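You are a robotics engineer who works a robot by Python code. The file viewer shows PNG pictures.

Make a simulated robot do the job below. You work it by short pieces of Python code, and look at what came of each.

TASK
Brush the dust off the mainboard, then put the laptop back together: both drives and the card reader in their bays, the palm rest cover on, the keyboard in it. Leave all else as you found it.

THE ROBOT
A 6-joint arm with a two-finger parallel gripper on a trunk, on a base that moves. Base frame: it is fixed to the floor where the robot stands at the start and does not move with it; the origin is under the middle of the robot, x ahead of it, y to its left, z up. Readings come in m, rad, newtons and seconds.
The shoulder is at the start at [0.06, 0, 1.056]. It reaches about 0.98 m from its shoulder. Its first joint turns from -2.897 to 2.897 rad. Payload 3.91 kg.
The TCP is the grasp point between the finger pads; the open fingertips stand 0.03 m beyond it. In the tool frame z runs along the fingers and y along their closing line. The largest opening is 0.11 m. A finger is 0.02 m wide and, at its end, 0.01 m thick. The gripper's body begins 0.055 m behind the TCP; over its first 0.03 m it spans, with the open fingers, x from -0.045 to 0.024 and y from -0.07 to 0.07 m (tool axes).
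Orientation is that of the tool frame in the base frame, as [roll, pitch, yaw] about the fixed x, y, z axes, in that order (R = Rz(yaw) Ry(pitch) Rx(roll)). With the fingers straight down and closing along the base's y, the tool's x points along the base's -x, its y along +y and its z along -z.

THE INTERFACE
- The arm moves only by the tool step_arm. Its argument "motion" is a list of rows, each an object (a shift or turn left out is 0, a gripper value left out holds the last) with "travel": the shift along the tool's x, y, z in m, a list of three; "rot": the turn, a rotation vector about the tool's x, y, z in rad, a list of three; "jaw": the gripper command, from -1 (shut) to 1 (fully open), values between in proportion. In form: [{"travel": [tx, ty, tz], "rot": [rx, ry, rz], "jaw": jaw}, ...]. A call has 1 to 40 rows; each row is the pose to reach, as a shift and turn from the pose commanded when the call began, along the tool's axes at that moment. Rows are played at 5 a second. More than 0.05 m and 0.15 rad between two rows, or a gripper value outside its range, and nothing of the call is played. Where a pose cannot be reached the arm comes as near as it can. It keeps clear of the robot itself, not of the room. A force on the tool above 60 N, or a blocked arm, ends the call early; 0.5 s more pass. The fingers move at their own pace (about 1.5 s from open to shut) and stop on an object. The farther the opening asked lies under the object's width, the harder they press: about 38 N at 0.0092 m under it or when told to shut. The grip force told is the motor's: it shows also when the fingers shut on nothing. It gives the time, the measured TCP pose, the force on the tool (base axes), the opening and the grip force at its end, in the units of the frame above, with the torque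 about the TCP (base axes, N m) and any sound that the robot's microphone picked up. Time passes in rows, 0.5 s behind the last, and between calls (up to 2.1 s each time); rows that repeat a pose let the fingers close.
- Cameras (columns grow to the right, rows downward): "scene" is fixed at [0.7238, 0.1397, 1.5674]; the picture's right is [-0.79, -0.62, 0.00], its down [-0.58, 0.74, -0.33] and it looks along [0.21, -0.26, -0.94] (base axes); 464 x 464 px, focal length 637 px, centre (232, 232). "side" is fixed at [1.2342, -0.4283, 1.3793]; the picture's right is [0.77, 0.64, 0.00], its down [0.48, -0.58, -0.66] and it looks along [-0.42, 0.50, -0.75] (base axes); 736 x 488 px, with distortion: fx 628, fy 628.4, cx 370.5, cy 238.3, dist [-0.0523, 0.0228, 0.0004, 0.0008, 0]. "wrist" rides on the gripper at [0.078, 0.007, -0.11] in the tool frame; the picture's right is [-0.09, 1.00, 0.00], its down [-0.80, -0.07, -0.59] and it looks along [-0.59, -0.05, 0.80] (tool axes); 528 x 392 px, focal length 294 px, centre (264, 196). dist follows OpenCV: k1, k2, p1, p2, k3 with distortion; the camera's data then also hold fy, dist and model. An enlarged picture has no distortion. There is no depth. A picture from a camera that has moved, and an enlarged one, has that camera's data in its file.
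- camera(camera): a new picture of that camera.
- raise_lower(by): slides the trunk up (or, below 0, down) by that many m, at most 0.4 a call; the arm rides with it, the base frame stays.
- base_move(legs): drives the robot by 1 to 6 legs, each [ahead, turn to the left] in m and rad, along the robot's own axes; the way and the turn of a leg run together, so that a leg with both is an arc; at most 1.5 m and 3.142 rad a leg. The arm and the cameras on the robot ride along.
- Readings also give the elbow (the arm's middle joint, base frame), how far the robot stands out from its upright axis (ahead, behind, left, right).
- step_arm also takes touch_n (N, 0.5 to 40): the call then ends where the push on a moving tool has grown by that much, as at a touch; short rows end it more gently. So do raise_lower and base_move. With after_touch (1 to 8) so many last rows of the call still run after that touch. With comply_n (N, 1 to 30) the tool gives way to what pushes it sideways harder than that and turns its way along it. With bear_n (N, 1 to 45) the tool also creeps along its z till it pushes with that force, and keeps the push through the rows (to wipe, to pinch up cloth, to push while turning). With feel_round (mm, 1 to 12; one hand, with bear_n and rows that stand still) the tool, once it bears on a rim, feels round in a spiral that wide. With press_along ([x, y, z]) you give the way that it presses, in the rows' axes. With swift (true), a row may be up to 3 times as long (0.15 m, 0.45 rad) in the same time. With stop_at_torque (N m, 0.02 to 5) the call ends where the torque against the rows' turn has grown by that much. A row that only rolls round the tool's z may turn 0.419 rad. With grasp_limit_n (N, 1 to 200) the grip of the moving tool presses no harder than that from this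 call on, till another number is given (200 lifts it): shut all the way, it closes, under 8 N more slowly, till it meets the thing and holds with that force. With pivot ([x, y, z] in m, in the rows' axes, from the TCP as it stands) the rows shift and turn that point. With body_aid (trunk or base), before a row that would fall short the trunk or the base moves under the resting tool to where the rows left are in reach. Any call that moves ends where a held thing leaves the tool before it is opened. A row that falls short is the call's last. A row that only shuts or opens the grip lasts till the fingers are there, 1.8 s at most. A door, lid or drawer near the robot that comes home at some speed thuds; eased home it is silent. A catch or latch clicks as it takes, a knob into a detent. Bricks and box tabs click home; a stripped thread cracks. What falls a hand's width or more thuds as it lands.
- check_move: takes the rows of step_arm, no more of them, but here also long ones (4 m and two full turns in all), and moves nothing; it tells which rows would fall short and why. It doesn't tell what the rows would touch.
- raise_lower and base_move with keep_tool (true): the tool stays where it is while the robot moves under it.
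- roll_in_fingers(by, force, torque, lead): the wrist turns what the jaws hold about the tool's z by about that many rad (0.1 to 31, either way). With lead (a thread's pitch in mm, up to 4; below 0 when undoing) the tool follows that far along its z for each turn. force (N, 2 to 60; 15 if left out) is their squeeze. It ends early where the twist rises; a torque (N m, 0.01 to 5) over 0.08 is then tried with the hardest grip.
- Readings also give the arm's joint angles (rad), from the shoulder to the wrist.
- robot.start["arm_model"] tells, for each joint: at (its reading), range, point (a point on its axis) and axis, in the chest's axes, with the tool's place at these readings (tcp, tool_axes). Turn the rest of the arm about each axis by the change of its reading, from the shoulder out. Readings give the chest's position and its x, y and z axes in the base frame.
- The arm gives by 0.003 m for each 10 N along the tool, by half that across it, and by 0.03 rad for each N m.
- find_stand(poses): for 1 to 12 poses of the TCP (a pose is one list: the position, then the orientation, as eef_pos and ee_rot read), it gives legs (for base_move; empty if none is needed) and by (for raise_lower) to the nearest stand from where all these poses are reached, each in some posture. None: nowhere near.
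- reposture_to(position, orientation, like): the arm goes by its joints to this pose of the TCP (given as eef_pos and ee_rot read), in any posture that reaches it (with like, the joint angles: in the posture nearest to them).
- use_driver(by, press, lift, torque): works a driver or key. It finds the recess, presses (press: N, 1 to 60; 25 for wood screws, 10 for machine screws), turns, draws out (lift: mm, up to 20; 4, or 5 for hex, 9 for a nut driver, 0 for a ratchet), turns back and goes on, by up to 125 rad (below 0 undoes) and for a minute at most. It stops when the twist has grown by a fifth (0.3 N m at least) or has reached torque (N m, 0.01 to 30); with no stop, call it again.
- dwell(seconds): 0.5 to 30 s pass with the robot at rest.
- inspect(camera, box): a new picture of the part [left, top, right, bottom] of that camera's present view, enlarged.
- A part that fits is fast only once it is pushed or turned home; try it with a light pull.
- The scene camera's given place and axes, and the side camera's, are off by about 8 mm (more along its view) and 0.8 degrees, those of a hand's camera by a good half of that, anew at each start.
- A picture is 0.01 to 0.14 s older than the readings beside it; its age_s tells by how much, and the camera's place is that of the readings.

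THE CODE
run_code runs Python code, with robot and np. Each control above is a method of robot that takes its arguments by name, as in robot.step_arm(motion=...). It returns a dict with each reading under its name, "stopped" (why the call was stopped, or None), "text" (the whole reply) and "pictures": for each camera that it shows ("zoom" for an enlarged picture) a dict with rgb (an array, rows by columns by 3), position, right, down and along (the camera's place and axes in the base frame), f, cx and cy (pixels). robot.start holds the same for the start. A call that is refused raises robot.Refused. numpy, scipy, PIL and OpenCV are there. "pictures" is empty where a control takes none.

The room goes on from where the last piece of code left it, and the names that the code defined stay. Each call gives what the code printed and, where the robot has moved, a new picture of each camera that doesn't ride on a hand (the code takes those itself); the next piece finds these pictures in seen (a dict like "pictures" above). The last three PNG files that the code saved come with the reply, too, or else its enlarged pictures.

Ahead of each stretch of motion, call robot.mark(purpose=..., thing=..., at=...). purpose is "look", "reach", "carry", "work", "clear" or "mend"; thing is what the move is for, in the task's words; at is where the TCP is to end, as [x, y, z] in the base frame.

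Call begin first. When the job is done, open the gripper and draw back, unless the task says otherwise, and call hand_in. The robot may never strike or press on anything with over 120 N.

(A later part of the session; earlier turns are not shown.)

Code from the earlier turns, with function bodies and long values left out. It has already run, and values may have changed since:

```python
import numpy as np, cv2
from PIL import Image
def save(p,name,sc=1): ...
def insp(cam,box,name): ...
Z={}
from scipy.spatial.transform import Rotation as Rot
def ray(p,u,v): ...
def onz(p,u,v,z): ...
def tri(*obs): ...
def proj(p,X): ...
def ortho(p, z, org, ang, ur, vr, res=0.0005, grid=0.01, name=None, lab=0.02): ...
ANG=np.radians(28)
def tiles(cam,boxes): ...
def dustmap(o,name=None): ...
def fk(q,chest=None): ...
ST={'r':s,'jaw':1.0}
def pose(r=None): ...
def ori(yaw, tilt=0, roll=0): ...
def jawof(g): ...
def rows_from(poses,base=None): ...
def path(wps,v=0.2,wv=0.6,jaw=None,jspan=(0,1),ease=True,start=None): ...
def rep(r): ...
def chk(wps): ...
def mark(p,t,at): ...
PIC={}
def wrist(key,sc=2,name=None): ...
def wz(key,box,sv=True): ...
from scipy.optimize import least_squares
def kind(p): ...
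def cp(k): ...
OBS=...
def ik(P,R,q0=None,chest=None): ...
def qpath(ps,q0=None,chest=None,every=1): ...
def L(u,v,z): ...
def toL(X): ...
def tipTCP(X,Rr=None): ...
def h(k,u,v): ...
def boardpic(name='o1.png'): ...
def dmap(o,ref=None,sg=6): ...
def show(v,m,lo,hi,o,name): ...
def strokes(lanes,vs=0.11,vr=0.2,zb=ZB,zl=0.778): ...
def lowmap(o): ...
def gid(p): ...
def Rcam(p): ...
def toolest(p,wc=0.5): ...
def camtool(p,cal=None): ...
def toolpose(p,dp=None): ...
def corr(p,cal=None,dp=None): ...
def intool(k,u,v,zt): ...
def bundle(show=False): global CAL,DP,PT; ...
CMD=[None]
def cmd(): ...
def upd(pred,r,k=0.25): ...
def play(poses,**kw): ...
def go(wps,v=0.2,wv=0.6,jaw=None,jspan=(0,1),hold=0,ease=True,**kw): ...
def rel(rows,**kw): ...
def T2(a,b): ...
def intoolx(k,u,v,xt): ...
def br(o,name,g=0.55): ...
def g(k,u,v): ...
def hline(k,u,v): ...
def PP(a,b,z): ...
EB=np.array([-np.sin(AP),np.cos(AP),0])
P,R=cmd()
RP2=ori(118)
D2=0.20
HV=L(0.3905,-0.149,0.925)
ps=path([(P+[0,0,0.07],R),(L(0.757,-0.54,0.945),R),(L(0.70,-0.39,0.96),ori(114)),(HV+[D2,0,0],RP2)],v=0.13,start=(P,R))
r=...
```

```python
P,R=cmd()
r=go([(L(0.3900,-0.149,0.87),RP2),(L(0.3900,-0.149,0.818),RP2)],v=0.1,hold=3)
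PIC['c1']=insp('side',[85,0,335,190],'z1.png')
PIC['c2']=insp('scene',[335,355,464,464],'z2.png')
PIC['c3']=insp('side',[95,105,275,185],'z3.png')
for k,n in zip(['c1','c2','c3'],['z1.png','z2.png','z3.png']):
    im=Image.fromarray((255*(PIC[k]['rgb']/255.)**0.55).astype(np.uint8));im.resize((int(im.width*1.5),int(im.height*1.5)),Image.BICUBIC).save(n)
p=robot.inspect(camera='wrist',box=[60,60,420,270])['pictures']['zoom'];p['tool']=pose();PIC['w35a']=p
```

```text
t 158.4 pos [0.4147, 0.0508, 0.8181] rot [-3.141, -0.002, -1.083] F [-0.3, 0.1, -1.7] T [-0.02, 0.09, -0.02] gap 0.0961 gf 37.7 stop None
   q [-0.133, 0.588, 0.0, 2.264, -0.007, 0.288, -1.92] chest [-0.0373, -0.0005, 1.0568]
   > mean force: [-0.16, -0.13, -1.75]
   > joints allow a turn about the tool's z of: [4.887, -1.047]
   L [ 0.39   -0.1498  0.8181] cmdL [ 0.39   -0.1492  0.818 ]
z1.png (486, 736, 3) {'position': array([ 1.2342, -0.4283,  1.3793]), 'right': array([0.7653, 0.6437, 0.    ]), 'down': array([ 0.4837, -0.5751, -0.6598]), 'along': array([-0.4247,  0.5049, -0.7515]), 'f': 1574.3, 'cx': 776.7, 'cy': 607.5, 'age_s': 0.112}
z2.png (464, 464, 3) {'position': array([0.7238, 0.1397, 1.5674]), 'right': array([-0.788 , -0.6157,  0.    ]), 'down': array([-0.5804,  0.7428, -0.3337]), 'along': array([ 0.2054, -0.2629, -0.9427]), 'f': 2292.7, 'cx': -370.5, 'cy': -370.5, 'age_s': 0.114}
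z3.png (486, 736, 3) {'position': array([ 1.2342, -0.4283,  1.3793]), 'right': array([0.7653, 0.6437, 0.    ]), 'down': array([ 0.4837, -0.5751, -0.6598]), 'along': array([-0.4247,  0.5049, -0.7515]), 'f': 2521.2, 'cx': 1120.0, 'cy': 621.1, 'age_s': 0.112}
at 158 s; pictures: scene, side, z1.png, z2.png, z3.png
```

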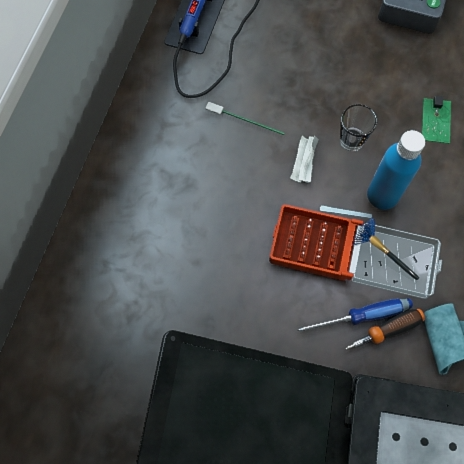

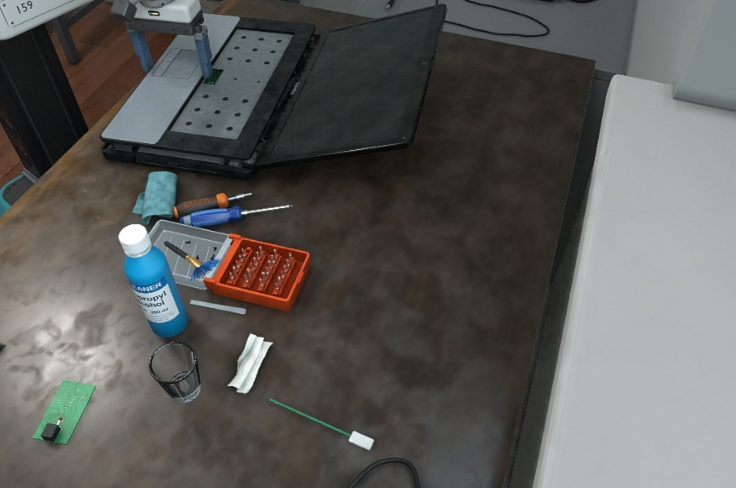

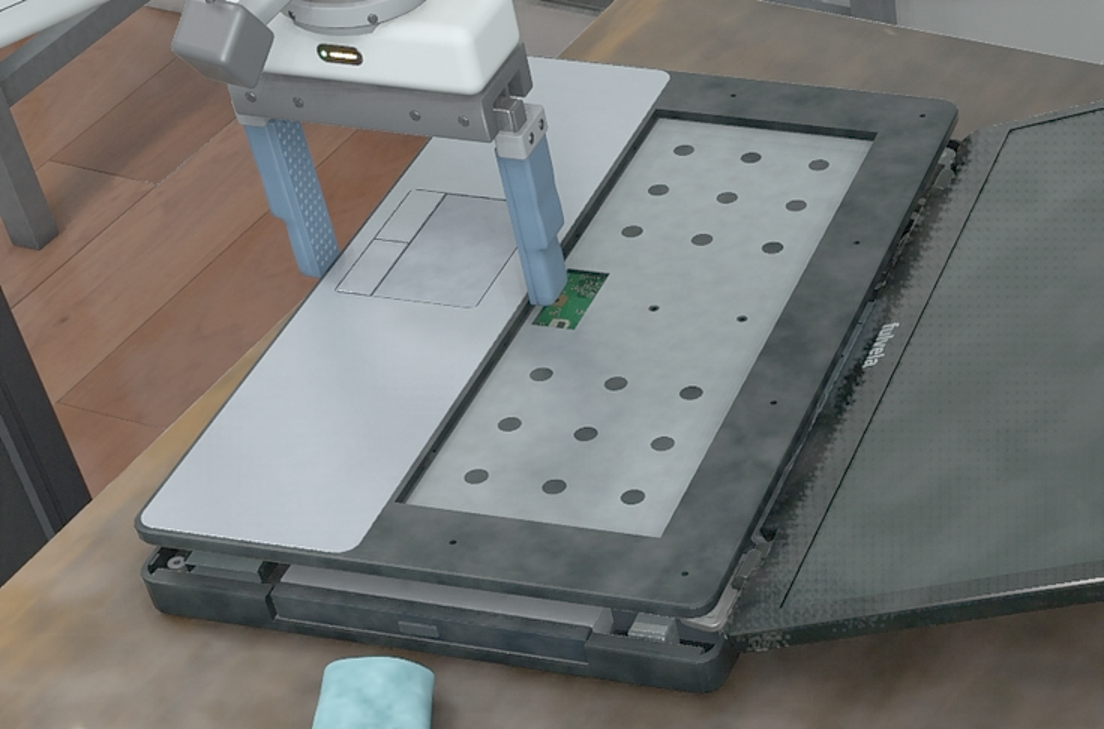

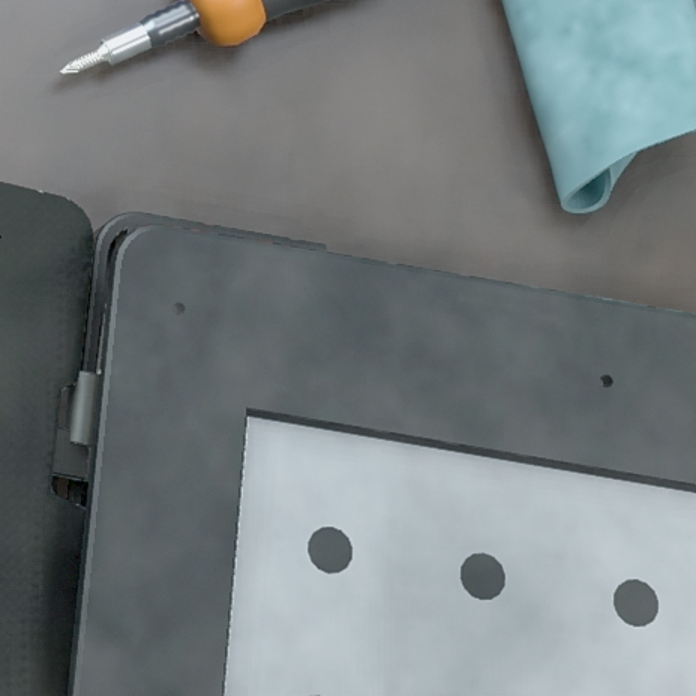

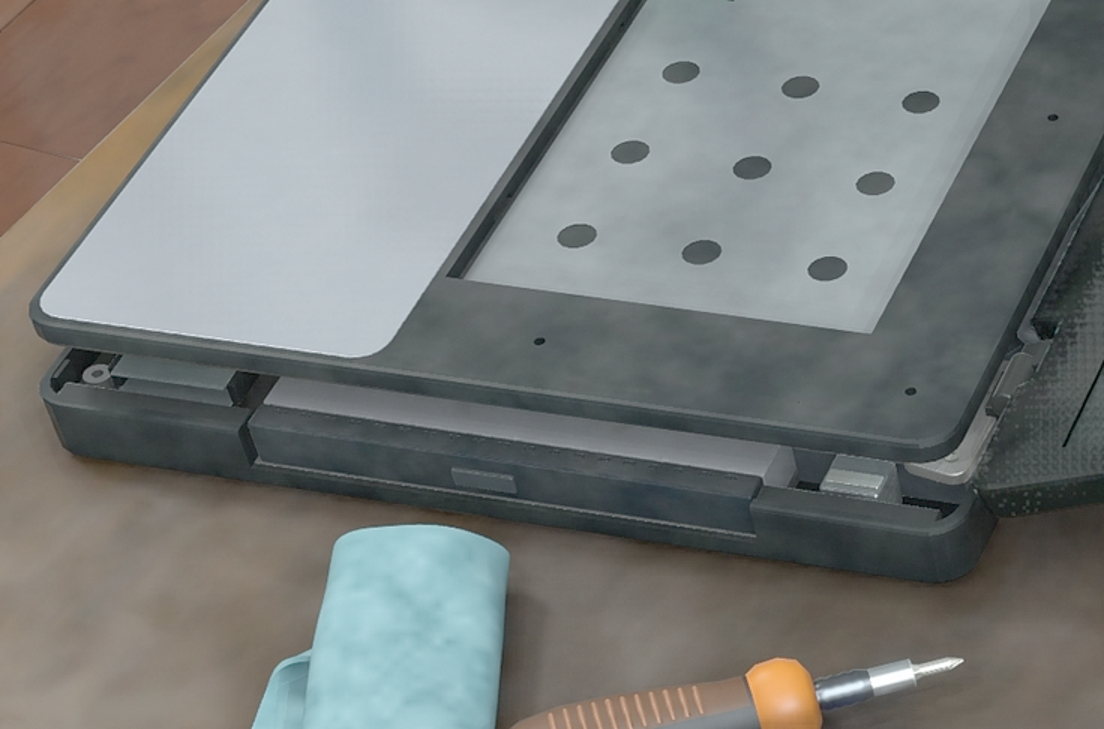

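```python
OBS['hsR']=[g('l1',552,298),h('w15',1012,168),h('w14',1016,68),h('l4',338,327)]
OBS['bossR']=[g('l1',350,207),h('l4',620,531),h('w15',862,99)]
OBS['railh']=[g('l1',319,149),h('l4',684,642),h('w15',835,44)]
OBS['ortip'].append(g('c2',60,72));OBS['ortip'].append(g('c3',963,660))
bundle()
HC=np.mean([PT['ho%d'%i] for i in (1,2,3,4)],0)
d=PT['phc']-PT['pha'];d2=PT['phd']-PT['phb'];AP=(np.arctan2(d[1],d[0])+np.arctan2(d2[1],d2[0]))/2-np.pi/2
RPm=Rot.from_euler('z',AP).as_matrix()
MOD={n:RPm.T@(PT[n]-HC) for n in ['tp1','tp2','tp3','tp4','ho1','ho2','ho3','ho4','pd1','ps1','pha','phb','phc','phd','pt1','pt2','pt3','pt4']}
for n in MOD: print(n,MOD[n])
def fitpose(mod,obs,x0):
    def f(x):
        Rm=Rot.from_euler('xyz',x[3:]).as_matrix();o=[]
        for n,(k,u,v) in obs:
            q=cp(k);X=x[:3]+Rm@mod[n];o.append((proj(q,X)-[u,v])*np.linalg.norm(X-q['position'])/q['f']*1000)
        return np.concatenate(o)
    r=least_squares(f,x0,loss='soft_l1',f_scale=0.4);print('rms mm',np.sqrt(np.mean(r.fun**2)),'max',np.abs(r.fun).max())
    return r.x
ob=[('pha',g('c3',577,236)),('phb',g('c3',827,268)),('pt1',g('c3',539,341)),('pt2',g('c3',910,391)),('pha',g('c2',636,603)),('phb',g('c2',330,550)),('pt1',g('c2',606,381)),('pt2',g('c2',179,308)),
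('phc',g('c1',684,150)),('phd',g('c1',819,165)),('pt3',g('c1',733,95)),('pt4',g('c1',922,115)),('pd1',g('c1',632,231)),('ps1',g('c1',654,308)),('tp1',g('c1',410,243)),('tp4',g('c1',370,295)),('tp2',g('c1',376,239)),
('tp1',h('w35a',677,467)),('tp2',h('w35a',765,460)),('tp3',h('w35a',683,620)),('tp4',h('w35a',665,258)),('pd1',h('w35a',271,615)),('ps1',h('w35a',20,416)),('ho3',h('w35a',118,295)),('ho4',h('w35a',231,285))]
x0=np.concatenate([L(0.452,-0.149,0.788),[0,0,ANG]])
for sel in (ob,ob[:17]):
    x=fitpose(MOD,sel,x0);Rm=Rot.from_euler('xyz',x[3:]).as_matrix()
    print(toL(x[:3]),np.degrees(x[3:]))
    for c in [(-0.110,-0.187),(-0.110,0.187),(0.1262,0.187),(0.1262,-0.187)]: print('  corner',toL(x[:3]+Rm@[c[0],c[1],0.0045]))
```

```text
cal [[ 0.0063 -0.001   0.0046 -0.0025  0.0048  0.0031]
 [-0.0021 -0.0014 -0.0013  0.0023  0.0031  0.0059]
 [-0.0065 -0.0006 -0.0051  0.0058 -0.0007  0.0068]] finger [0.0096 0.0295 0.0009] cost 69.63035721397688
worst mm [(('bluetip', 'C0'), 1.4), (('bluetip', 'w31'), 1.1), (('bluetip', 'S0'), 1.1), (('collar', 'zf'), 1.0), (('ortip', 'C0'), 0.9), (('disc', 'w12'), 0.9)] median 0.13719942157490933
tp1 [-0.083   0.0199  0.0048]
tp2 [-0.0992  0.0197  0.0046]
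tp3 [-0.0827  0.0613  0.0044]
tp4 [-0.0823 -0.0214  0.0048]
ho1 [-0.0099  0.0215  0.0001]
ho2 [0.0098 0.0218 0.0001]
ho3 [ 0.0099 -0.0217 -0.    ]
ho4 [-0.0099 -0.0217 -0.0001]
pd1 [0.008  0.0549 0.    ]
ps1 [ 0.0379 -0.0001  0.0002]
pha [ 0.0081 -0.1251  0.0003]
phb [ 0.074  -0.1248 -0.0002]
phc [ 0.0081  0.1249 -0.0003]
phd [ 0.074   0.1253 -0.0004]
pt1 [ 0.018  -0.1698  0.0039]
pt2 [ 0.112  -0.1699  0.004 ]
pt3 [0.0178 0.17   0.0052]
pt4 [0.1127 0.1701 0.0048]
rms mm 0.3571331462490001 max 1.1197104841459817
[ 0.4535 -0.1484  0.7868] [-0.2464 -0.1385 28.1581]
  corner [ 0.344  -0.3357  0.7918]
  corner [0.343  0.0383 0.7902]
  corner [0.5792 0.0389 0.7908]
  corner [ 0.5802 -0.3351  0.7924]
rms mm 0.3588487905373179 max 1.1455183441449277
[ 0.4538 -0.1484  0.787 ] [-0.2349 -0.1325 28.1145]
  corner [ 0.3441 -0.3356  0.792 ]
  corner [0.3434 0.0384 0.7905]
  corner [0.5796 0.0388 0.791 ]
  corner [ 0.5803 -0.3352  0.7926]
at 158 s; pictures: none, as the robot has not moved
```

```python
a=[0.0005,0.0007]
r=rel([(a+[z],) for z in (0.003,0.006,0.009,0.011,0.013,0.015,0.017,0.019)],touch_n=5)
def coverpics():
    PIC['c1']=insp('side',[85,0,335,190],'z1.png');PIC['c2']=insp('scene',[335,355,464,464],'z2.png');PIC['c3']=insp('side',[95,105,275,185],'z3.png')
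    for k,n in zip(['c1','c2','c3'],['z1.png','z2.png','z3.png']):
        im=Image.fromarray((255*(PIC[k]['rgb']/255.)**0.55).astype(np.uint8));im.resize((int(im.width*1.5),int(im.height*1.5)),Image.BICUBIC).save(n)
def insp(cam,box,name):
    p=robot.inspect(camera=cam,box=box)['pictures']['zoom'];Image.fromarray(p['rgb']).save(name);return p
coverpics()
```

```text
t 159.6 pos [0.4144, 0.052, 0.8123] rot [3.139, 0.0, -1.088] F [-0.9, -0.2, -2.0] T [-0.09, 0.21, -0.18] gap 0.0961 gf 37.8 stop stopped in row 3: the force on the tool changed by as much as was asked; the commanded pose now lies on the row's line, as far along as the tool got
   q [-0.131, 0.602, 0.0, 2.265, -0.007, 0.278, -1.915] chest [-0.0375, -0.0005, 1.0567]
   > joints allow a turn about the tool's z of: [4.887, -1.047]
   > stopped in row 3: the force on the tool changed by as much as was asked; the commanded pose now lies on the row's line, as far along as the tool got
   L [ 0.3903 -0.1486  0.8123] cmdL [ 0.3903 -0.1486  0.8123]
at 160 s; pictures: scene, side, z1.png, z2.png, z3.png
```

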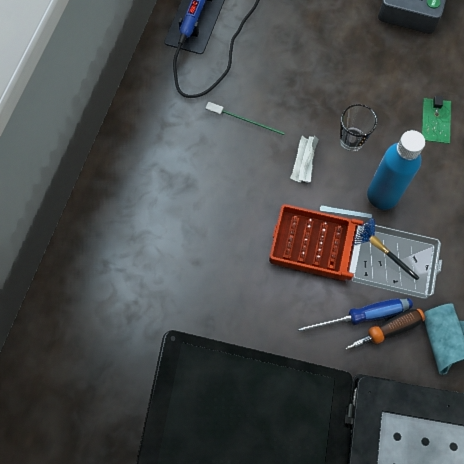

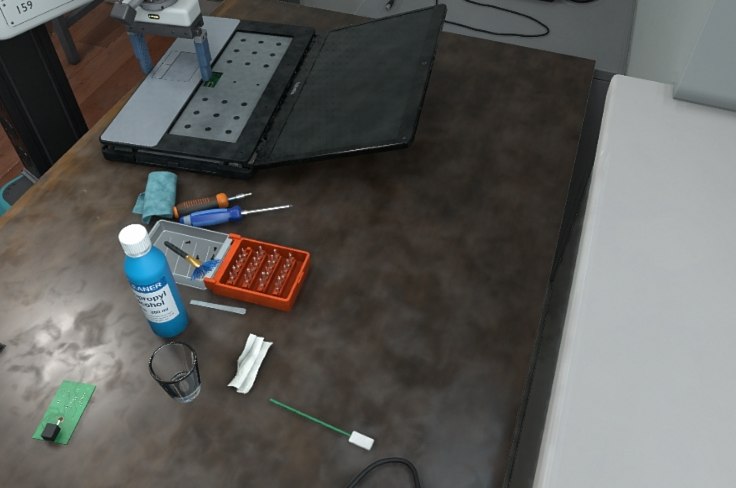

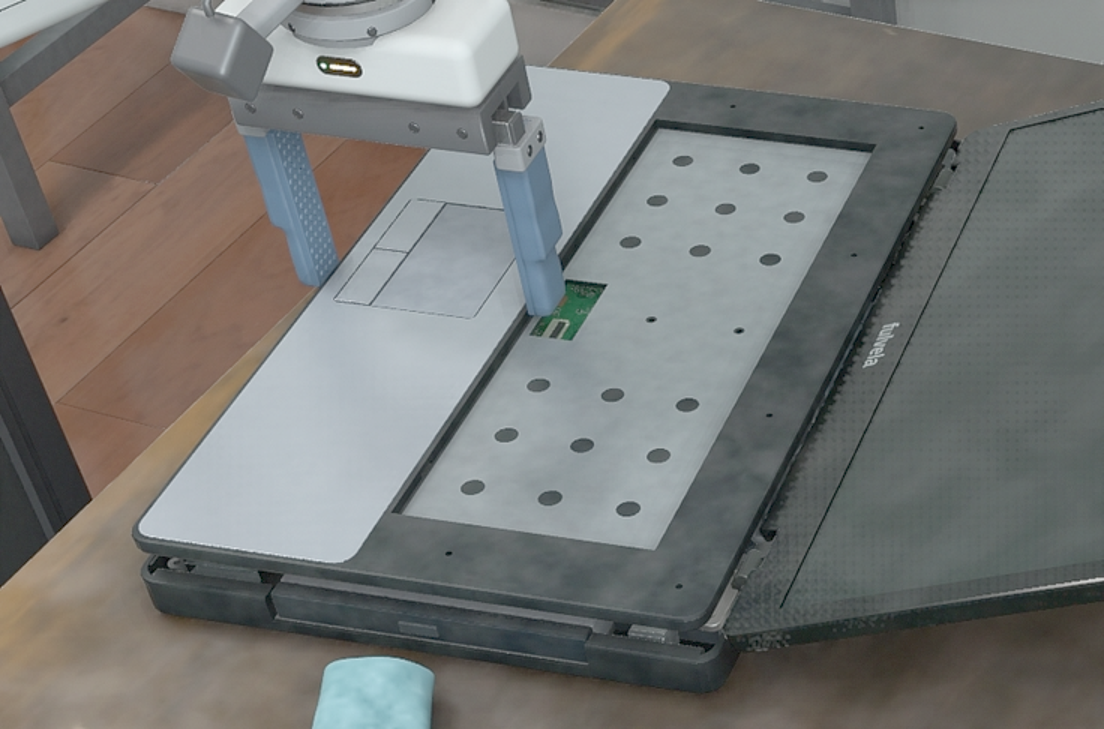

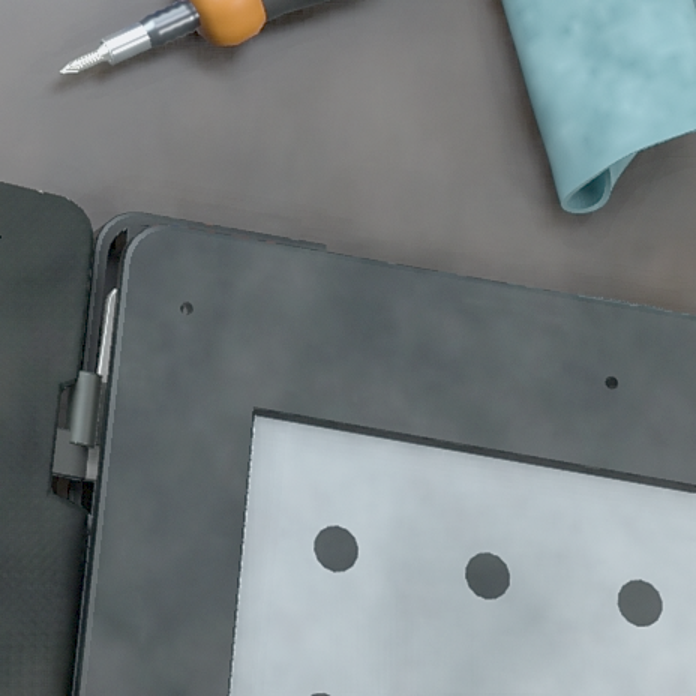

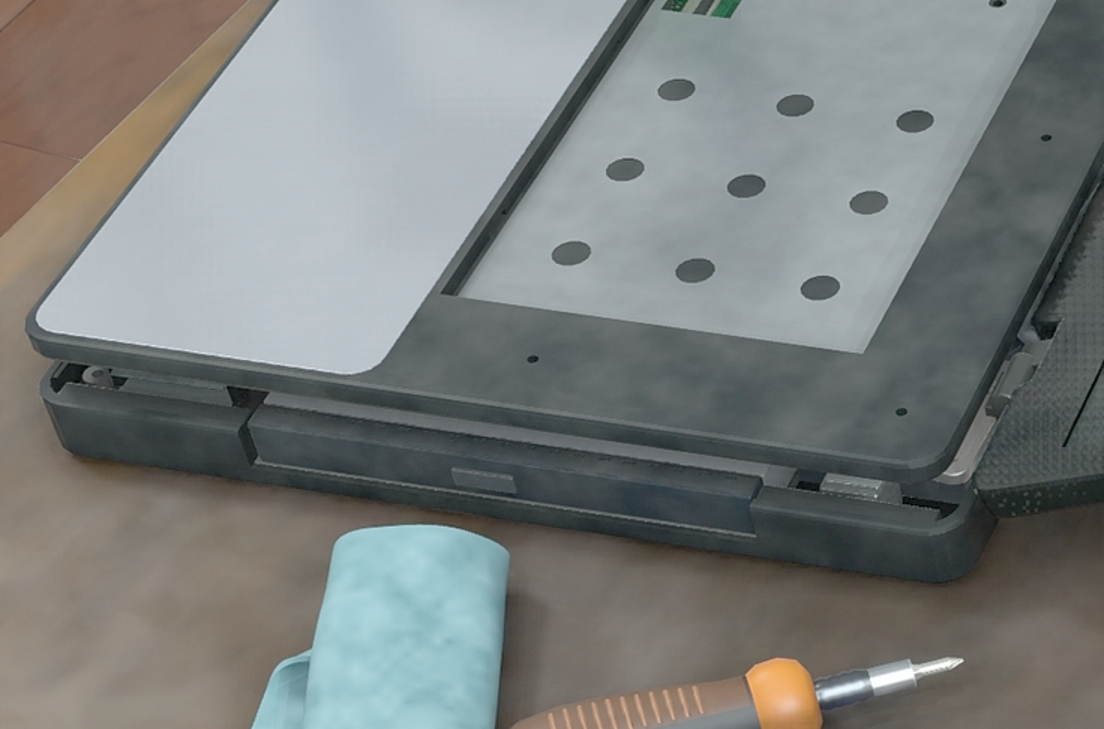

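```python
def blob(k,u,v,r=14):
    im=PIC[k]['rgb'].astype(float).mean(2);u0,v0=int(round(u)),int(round(v))
    for _ in range(3):
        x0,y0=max(u0-r,0),max(v0-r,0);w_=im[y0:v0+r+1,x0:u0+r+1]
        if w_.size==0: return None
        hi=np.percentile(w_,75);lo=w_.min();m=np.clip(((hi+lo)/2+ (hi-lo)*0.15-w_)/((hi-lo)*0.3+1e-6),0,1)
        n,lab=cv2.connectedComponents((m>0).astype(np.uint8));yy,xx=np.mgrid[:w_.shape[0],:w_.shape[1]]
        best=None
        for i in range(1,n):
            mm=m*(lab==i)
            if mm.sum()<3: continue
            c=((mm*xx).sum()/mm.sum()+x0+0.5,(mm*yy).sum()/mm.sum()+y0+0.5);sc=np.hypot(c[0]-u,c[1]-v)
            if best is None or sc<best[0]: best=(sc,c)
        if best is None: return None
        u0,v0=int(round(best[1][0])),int(round(best[1][1]))
    return best[1]
CM={'c%d%d'%(i,j):np.array([a_,b_,0]) for i,a_ in enumerate((0.008,0.041,0.074)) for j,b_ in enumerate((-0.125,-0.09,-0.055,0.055,0.09,0.125))}
def coverpose(x,keys=('c1','c2','c3')):
    for it in range(2):
        Rm=Rot.from_euler('xyz',x[3:]).as_matrix();ob=[]
        for k in keys:
            q=cp(k);H_,W_=q['rgb'].shape[:2]
            for n,m in CM.items():
                X=x[:3]+Rm@m;u,v=proj(q,X);rr=int(0.0095*q['f']/np.linalg.norm(X-q['position']))
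                if rr<u<W_-rr and rr<v<H_-rr:
                    c=blob(k,u,v,rr)
                    if c: ob.append((n,(k,c[0],c[1])))
        x=fitpose(CM,ob,x)
    Rm=Rot.from_euler('xyz',x[3:]).as_matrix();print(len(ob),'origin',toL(x[:3]),np.degrees(x[3:]))
    for c in [(-0.110,-0.187),(-0.110,0.187),(0.1262,0.187),(0.1262,-0.187)]: print('  corner',toL(x[:3]+Rm@[c[0],c[1],0.0045]))
    return x
x[2]-=0.006;xc=coverpose(x)
PIC['c4']=insp('side',[240,95,320,175],'z1.png');PIC['c5']=insp('side',[265,15,345,95],'z2.png');PIC['c6']=insp('scene',[325,380,405,464],'z3.png')
for k,n in zip(['c4','c5','c6'],['z1.png','z2.png','z3.png']):
    im=Image.fromarray((255*(PIC[k]['rgb']/255.)**0.5).astype(np.uint8));im.resize((int(im.width*1.5),int(im.height*1.5)),Image.BICUBIC).save(n)
r=robot.dwell(seconds=0.5);rep(r)
```

```text
rms mm 0.0666127466282226 max 0.22421083711184286
rms mm 0.0666127466282226 max 0.22421083711184286
30 origin [ 0.4518 -0.1487  0.7814] [-0.1757  0.1283 27.8183]
  corner [ 0.3413 -0.3354  0.7867]
  corner [0.3424 0.0386 0.7856]
  corner [0.5786 0.0379 0.785 ]
  corner [ 0.5775 -0.3361  0.7862]
t 160.1 pos [0.4144, 0.052, 0.8124] rot [3.137, 0.0, -1.088] F [-2.7, -1.1, -2.6] T [-0.08, 0.16, -0.16] gap 0.0961 gf 37.5 stop None
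   q [-0.131, 0.602, 0.0, 2.264, -0.007, 0.278, -1.915] chest [-0.0375, -0.0005, 1.0568]
   > mean force: [-2.72, -0.18, -1.97]
at 160 s; pictures: scene, side, z1.png, z2.png, z3.png
```

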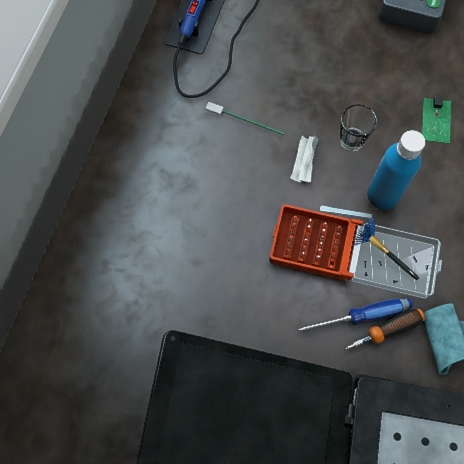

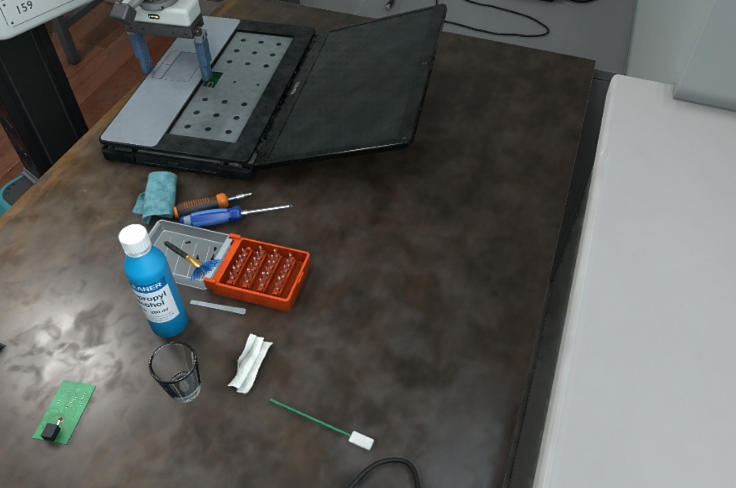

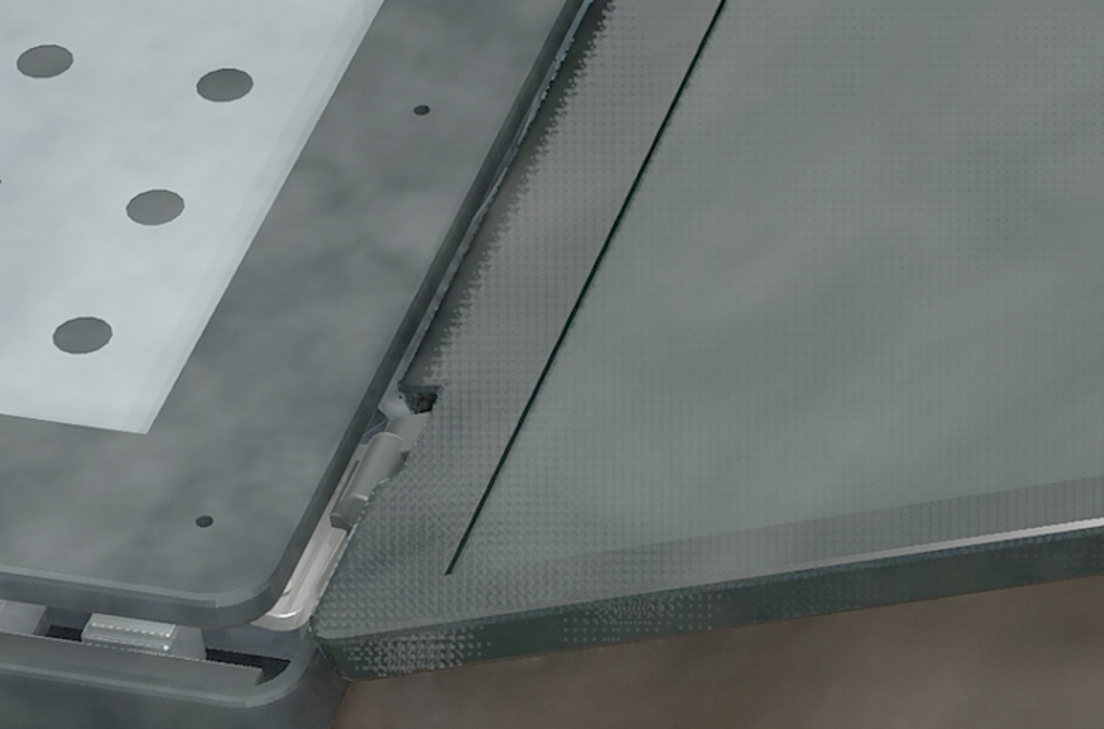

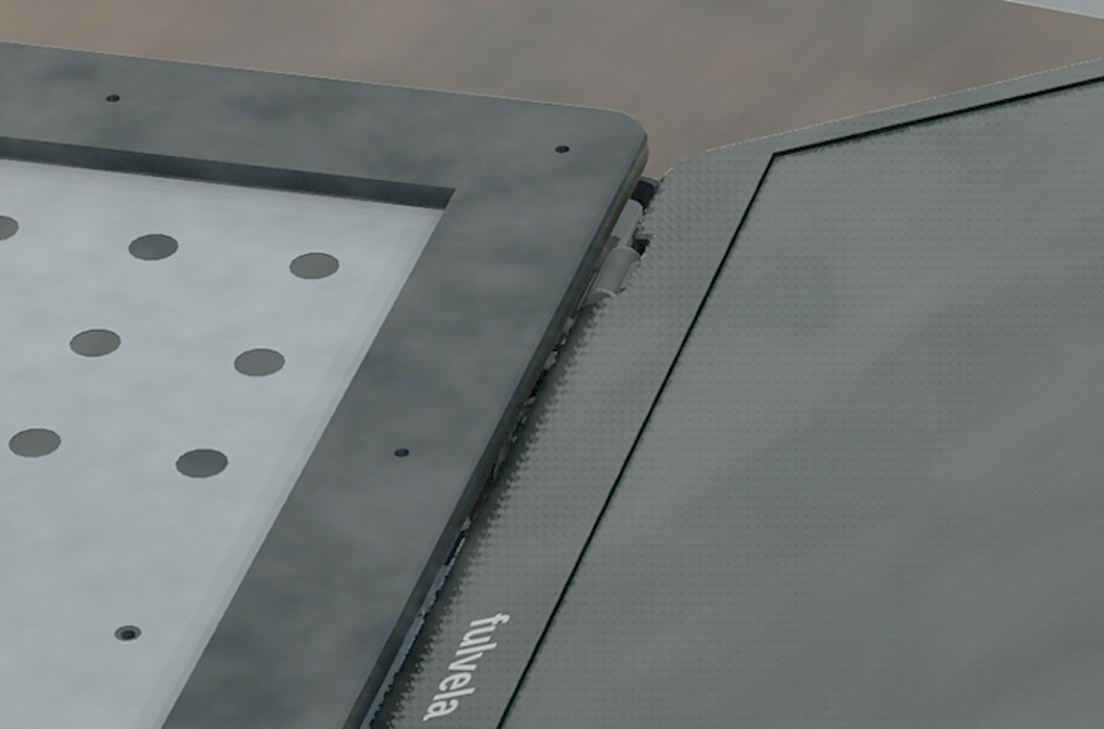

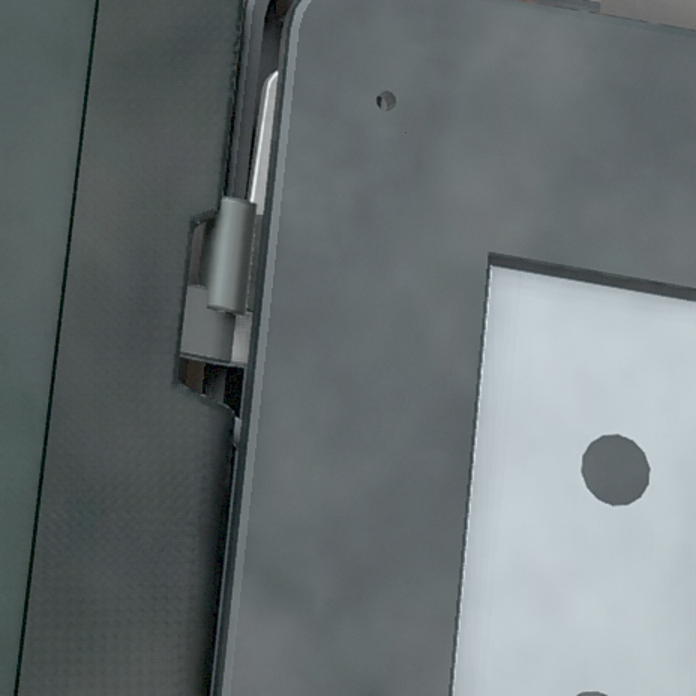

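```python
print('barrel end',T2(g('l1',650,187),h('l4',251,458)),'lid edge',T2(g('c4',399,385),g('c6',236,415)))
a=[0.0003,0.0017];rv=[0,0,0.0]
r=rel([(a+[z],rv) for z in (0.0,0.002,0.004,0.006,0.008,0.010,0.012)],touch_n=5)
r=robot.dwell(seconds=0.5);rep(r);ST['r']=r
coverpics();xc[2]=pose()[0][2]-0.031;xc=coverpose(xc)
```

```text
barrel end (array([ 0.5816, -0.3022,  0.7785]), [0.0003, 0.0003]) lid edge (array([ 0.5792, -0.2726,  0.7788]), [0.0003, 0.0003])
t 162.0 pos [0.4122, 0.0501, 0.8056] rot [-3.129, -0.004, -1.081] F [0.8, -0.6, -1.5] T [0.07, 0.04, 0.06] gap 0.0961 gf 37.2 stop stopped in row 7: the force on the tool changed by as much as was asked; the commanded pose now lies on the row's line, as far along as the tool got
   q [-0.126, 0.616, 0.0, 2.276, 0.003, 0.237, -1.936] chest [-0.0374, -0.0005, 1.0567]
   > joints allow a turn about the tool's z of: [4.887, -1.047]
   > stopped in row 7: the force on the tool changed by as much as was asked; the commanded pose now lies on the row's line, as far along as the tool got
   L [ 0.3875 -0.1493  0.8056] cmdL [ 0.3875 -0.1493  0.8056]
t 162.5 pos [0.4123, 0.0501, 0.8059] rot [-3.131, -0.006, -1.081] F [-1.5, -1.0, -0.1] T [0.12, -0.23, -0.03] gap 0.0961 gf 37.3 stop None
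   q [-0.127, 0.616, 0.0, 2.274, -0.002, 0.241, -1.93] chest [-0.0379, -0.0003, 1.0553]
   > mean force: [-1.13, -0.72, 0.05]
rms mm 0.06606758874889997 max 0.20051914894261882
rms mm 0.06606758875171113 max 0.2005191506453483
30 origin [ 0.4511 -0.1489  0.7757] [-0.3726 -0.5483 28.1809]
  corner [ 0.3416 -0.3363  0.7803]
  corner [0.3405 0.0377 0.7779]
  corner [0.5767 0.0385 0.7801]
  corner [ 0.5778 -0.3355  0.7826]
at 162 s; pictures: scene, side, z1.png, z2.png, z3.png
```

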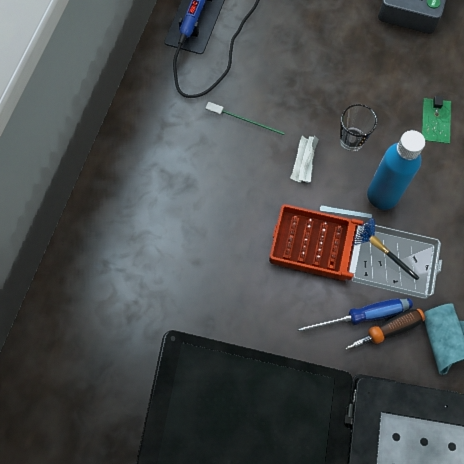

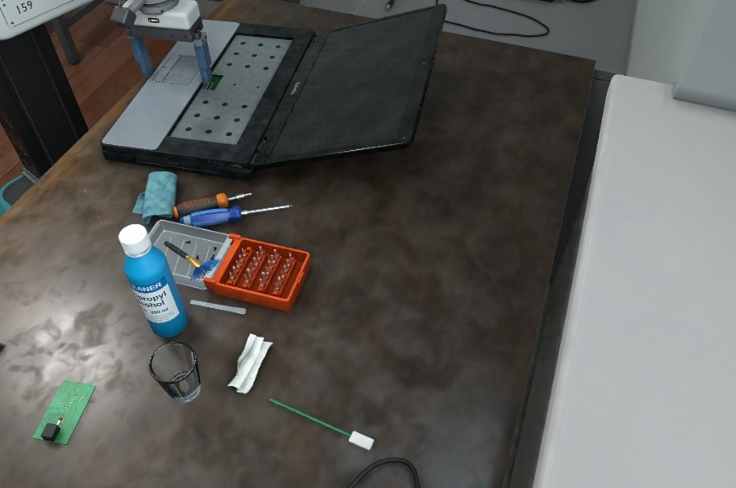

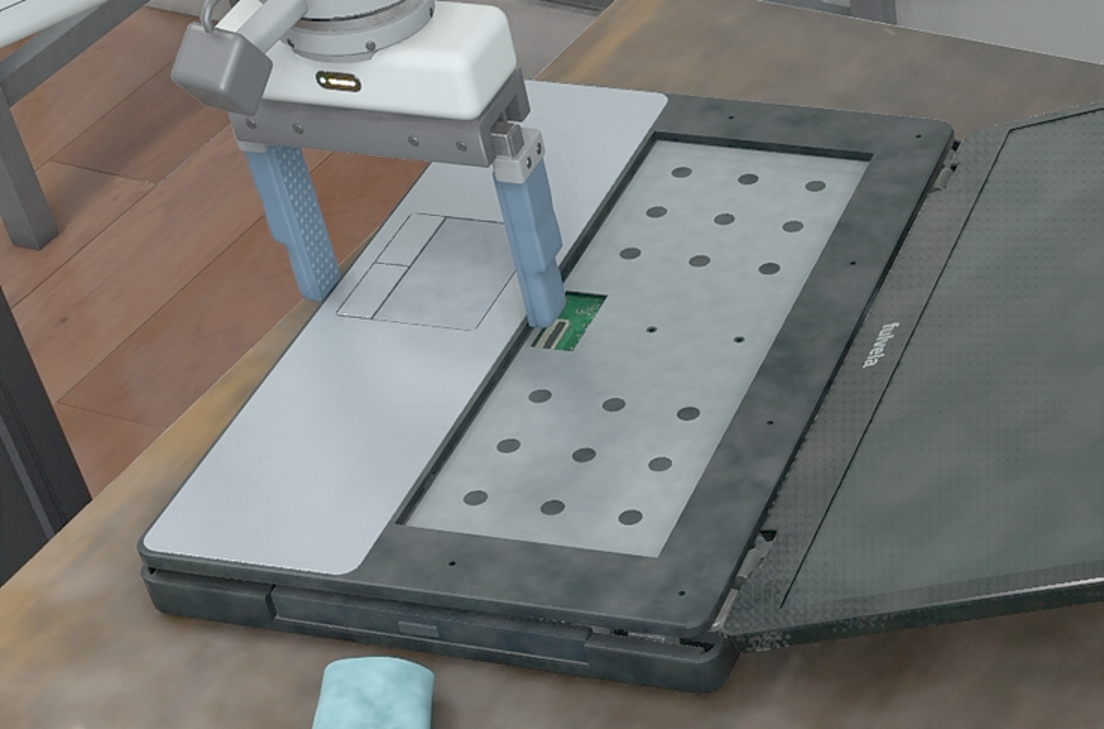

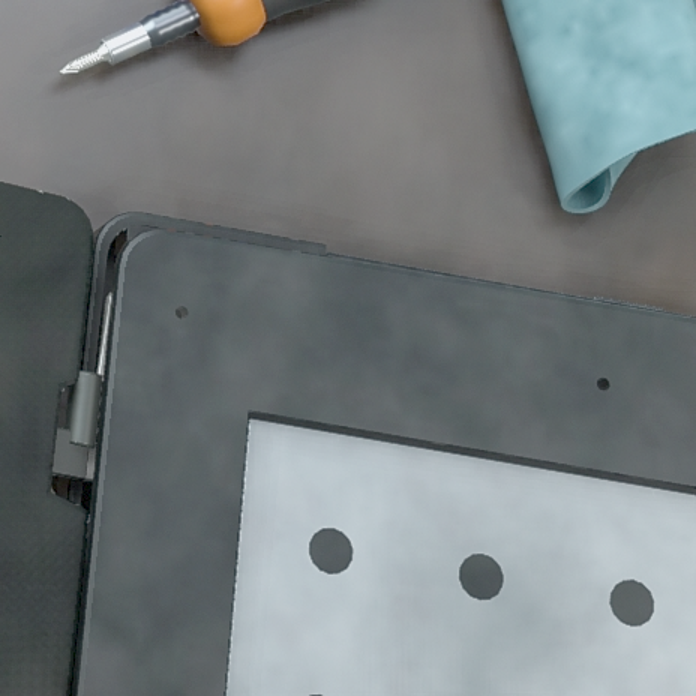

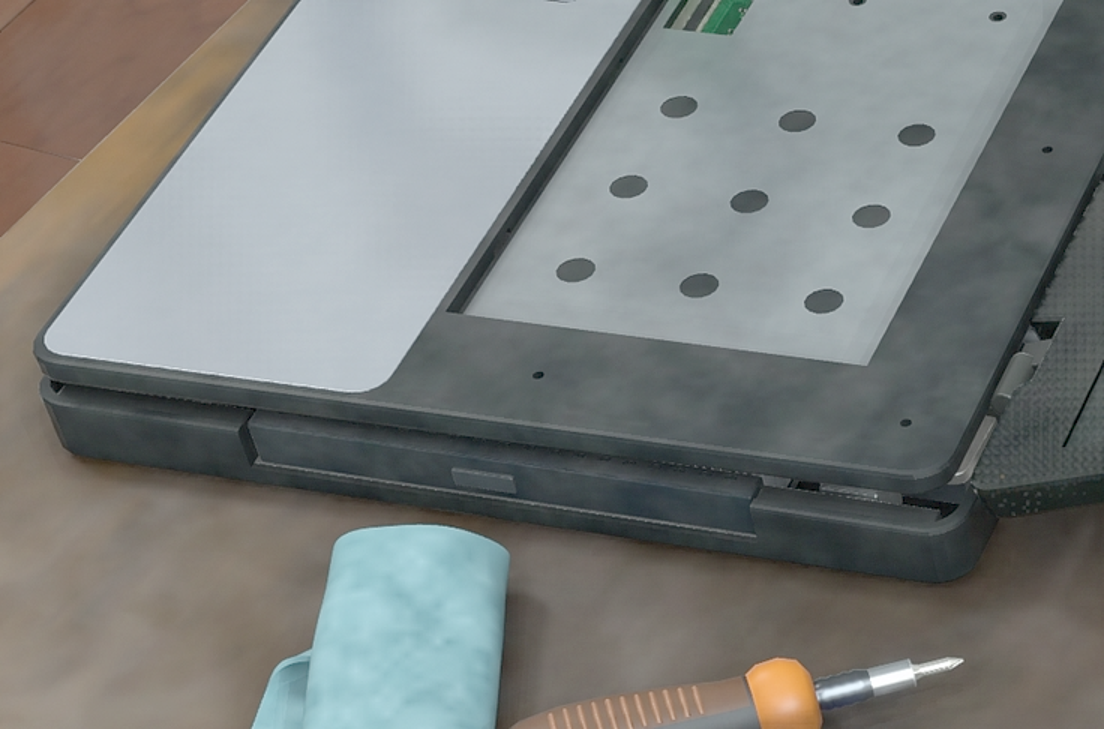

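```python
P,R=cmd()
tg=L(0.3868,-0.1493,0.8056)
r=play([(tg,RP2,None),(tg-[0,0,0.001],RP2,None),(tg-[0,0,0.002],RP2,None),(tg-[0,0,0.003],RP2,None),(tg-[0,0,0.004],RP2,None)],touch_n=6)
r=robot.dwell(seconds=0.5);rep(r);ST['r']=r
coverpics();xc[2]=pose()[0][2]-0.031;xc=coverpose(xc)
```

```text
t 164.1 pos [0.4121, 0.0497, 0.8058] rot [-3.129, 0.0, -1.084] F [0.2, 0.6, -0.8] T [-0.11, -0.28, 0.03] gap 0.0961 gf 37.5 stop stopped in row 5: the force on the tool changed by as much as was asked; the commanded pose now lies on the row's line, as far along as the tool got
   q [-0.124, 0.616, 0.0, 2.274, 0.019, 0.241, -1.953] chest [-0.0378, -0.0002, 1.0552]
   > joints allow a turn about the tool's z of: [4.887, -1.047]
   > stopped in row 5: the force on the tool changed by as much as was asked; the commanded pose now lies on the row's line, as far along as the tool got
   L [ 0.3872 -0.1496  0.8058] cmdL [ 0.3872 -0.1496  0.8058]
t 164.6 pos [0.4127, 0.0498, 0.8067] rot [-3.133, 0.0, -1.083] F [0.2, 0.7, 1.9] T [0.19, -0.56, 0.11] gap 0.0961 gf 36.9 stop None
   q [-0.122, 0.616, 0.0, 2.272, 0.016, 0.246, -1.953] chest [-0.0378, -0.0002, 1.0553]
   > mean force: [-0.37, -0.06, 1.06]
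rms mm 0.06339472320217857 max 0.19901344114751693
rms mm 0.06339472320217857 max 0.19901344114751693
30 origin [ 0.4509 -0.1494  0.7756] [-0.3679 -0.5498 28.2162]
  corner [ 0.3415 -0.3368  0.7803]
  corner [0.3401 0.0372 0.7779]
  corner [0.5763 0.0381 0.7801]
  corner [ 0.5777 -0.3359  0.7825]
at 165 s; pictures: scene, side, z1.png, z2.png, z3.png
```

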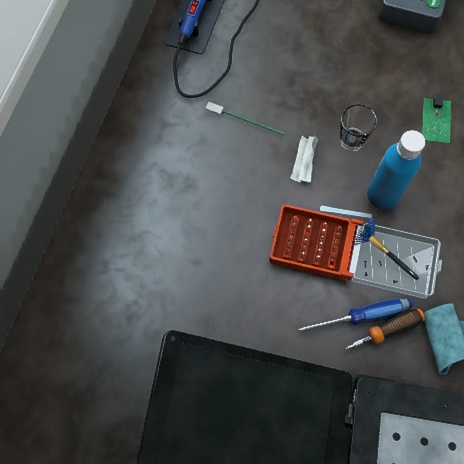

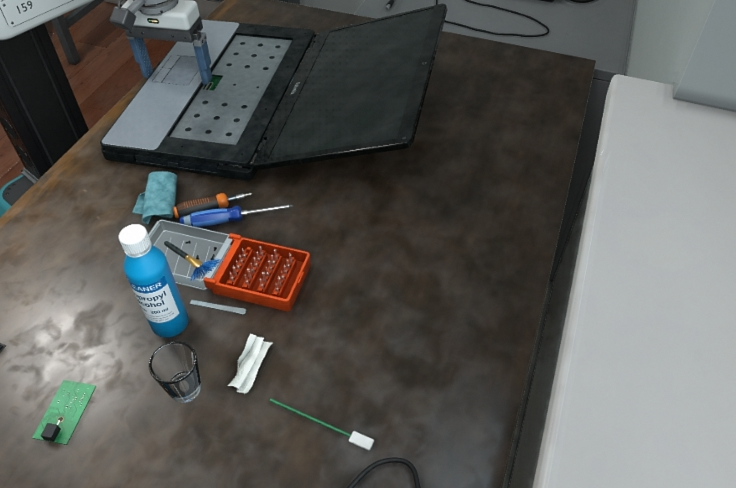

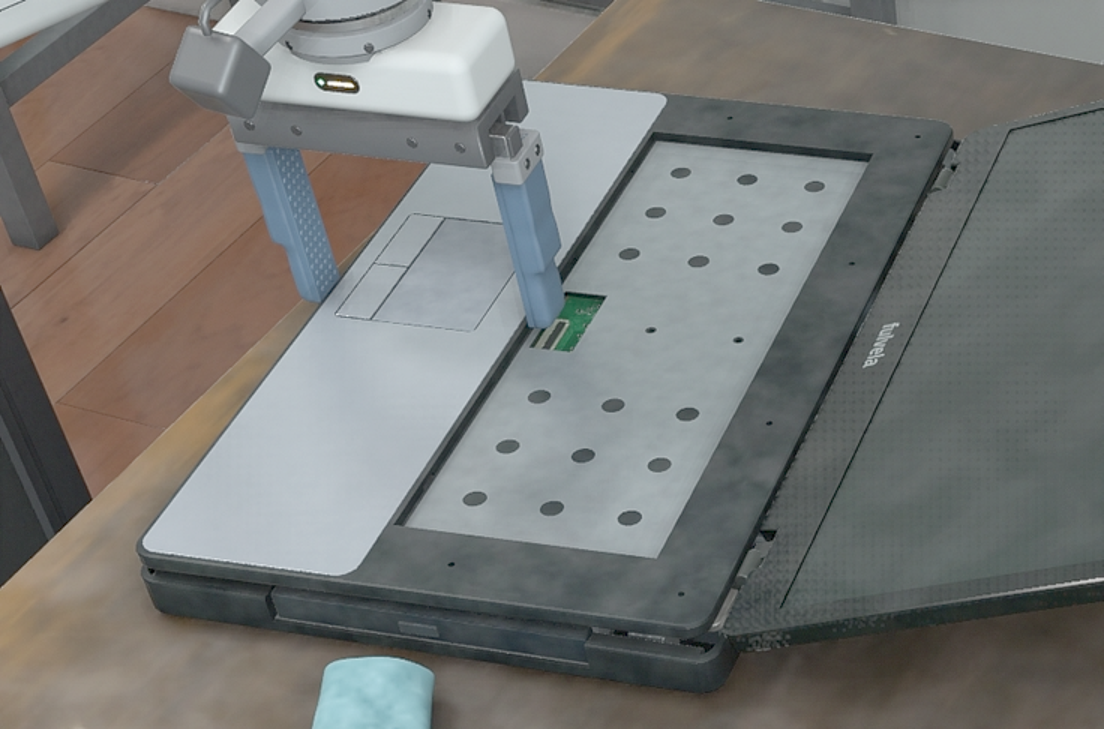

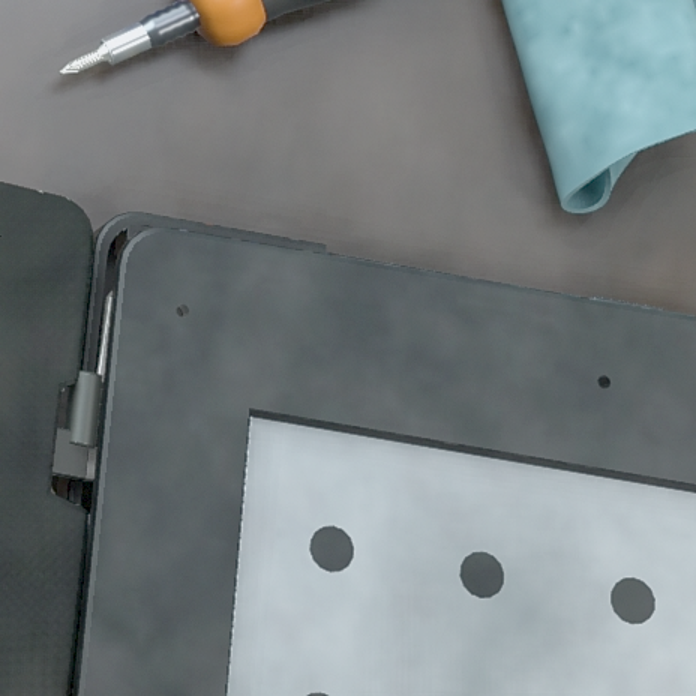

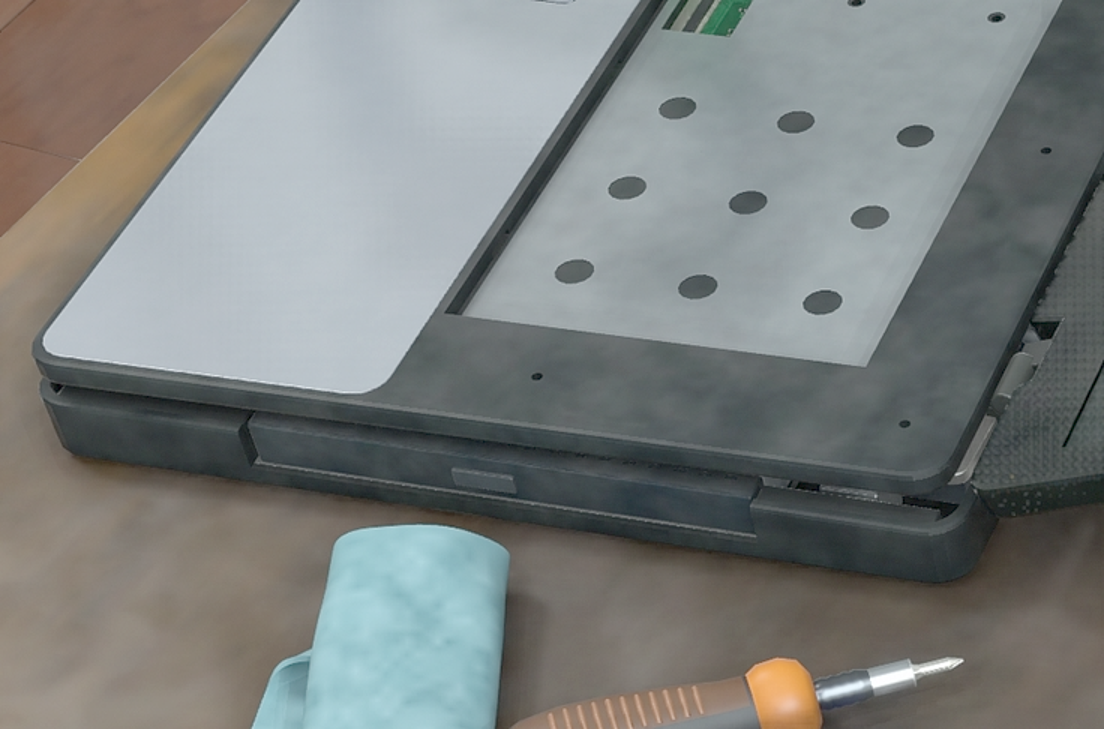

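```python
def bright(k,n,sc=1.5,gm=0.5):
    im=Image.fromarray((255*(PIC[k]['rgb']/255.)**gm).astype(np.uint8));im.resize((int(im.width*sc),int(im.height*sc)),Image.BICUBIC).save(n)
PIC['c4']=insp('side',[225,130,285,175],'z1.png');PIC['c5']=insp('side',[280,20,340,65],'z2.png');PIC['c6']=insp('scene',[335,385,385,435],'z3.png')
bright('c4','z1.png');bright('c5','z2.png');bright('c6','z3.png',2)
print('bracket corner',T2(g('l1',621,204),h('l4',296,478)),T2(g('l1',660,131),h('l4',283,612)))
print('plate',T2(g('l1',458,300),h('l4',448,322)))
```

```text
bracket corner (array([ 0.5765, -0.3013,  0.7742]), [0.0002, 0.0002]) (array([ 0.5767, -0.2876,  0.7744]), [0.0004, 0.0004])
plate (array([ 0.562 , -0.32  ,  0.7724]), [0.0002, 0.0002])
at 165 s; pictures: z1.png, z2.png, z3.png
```

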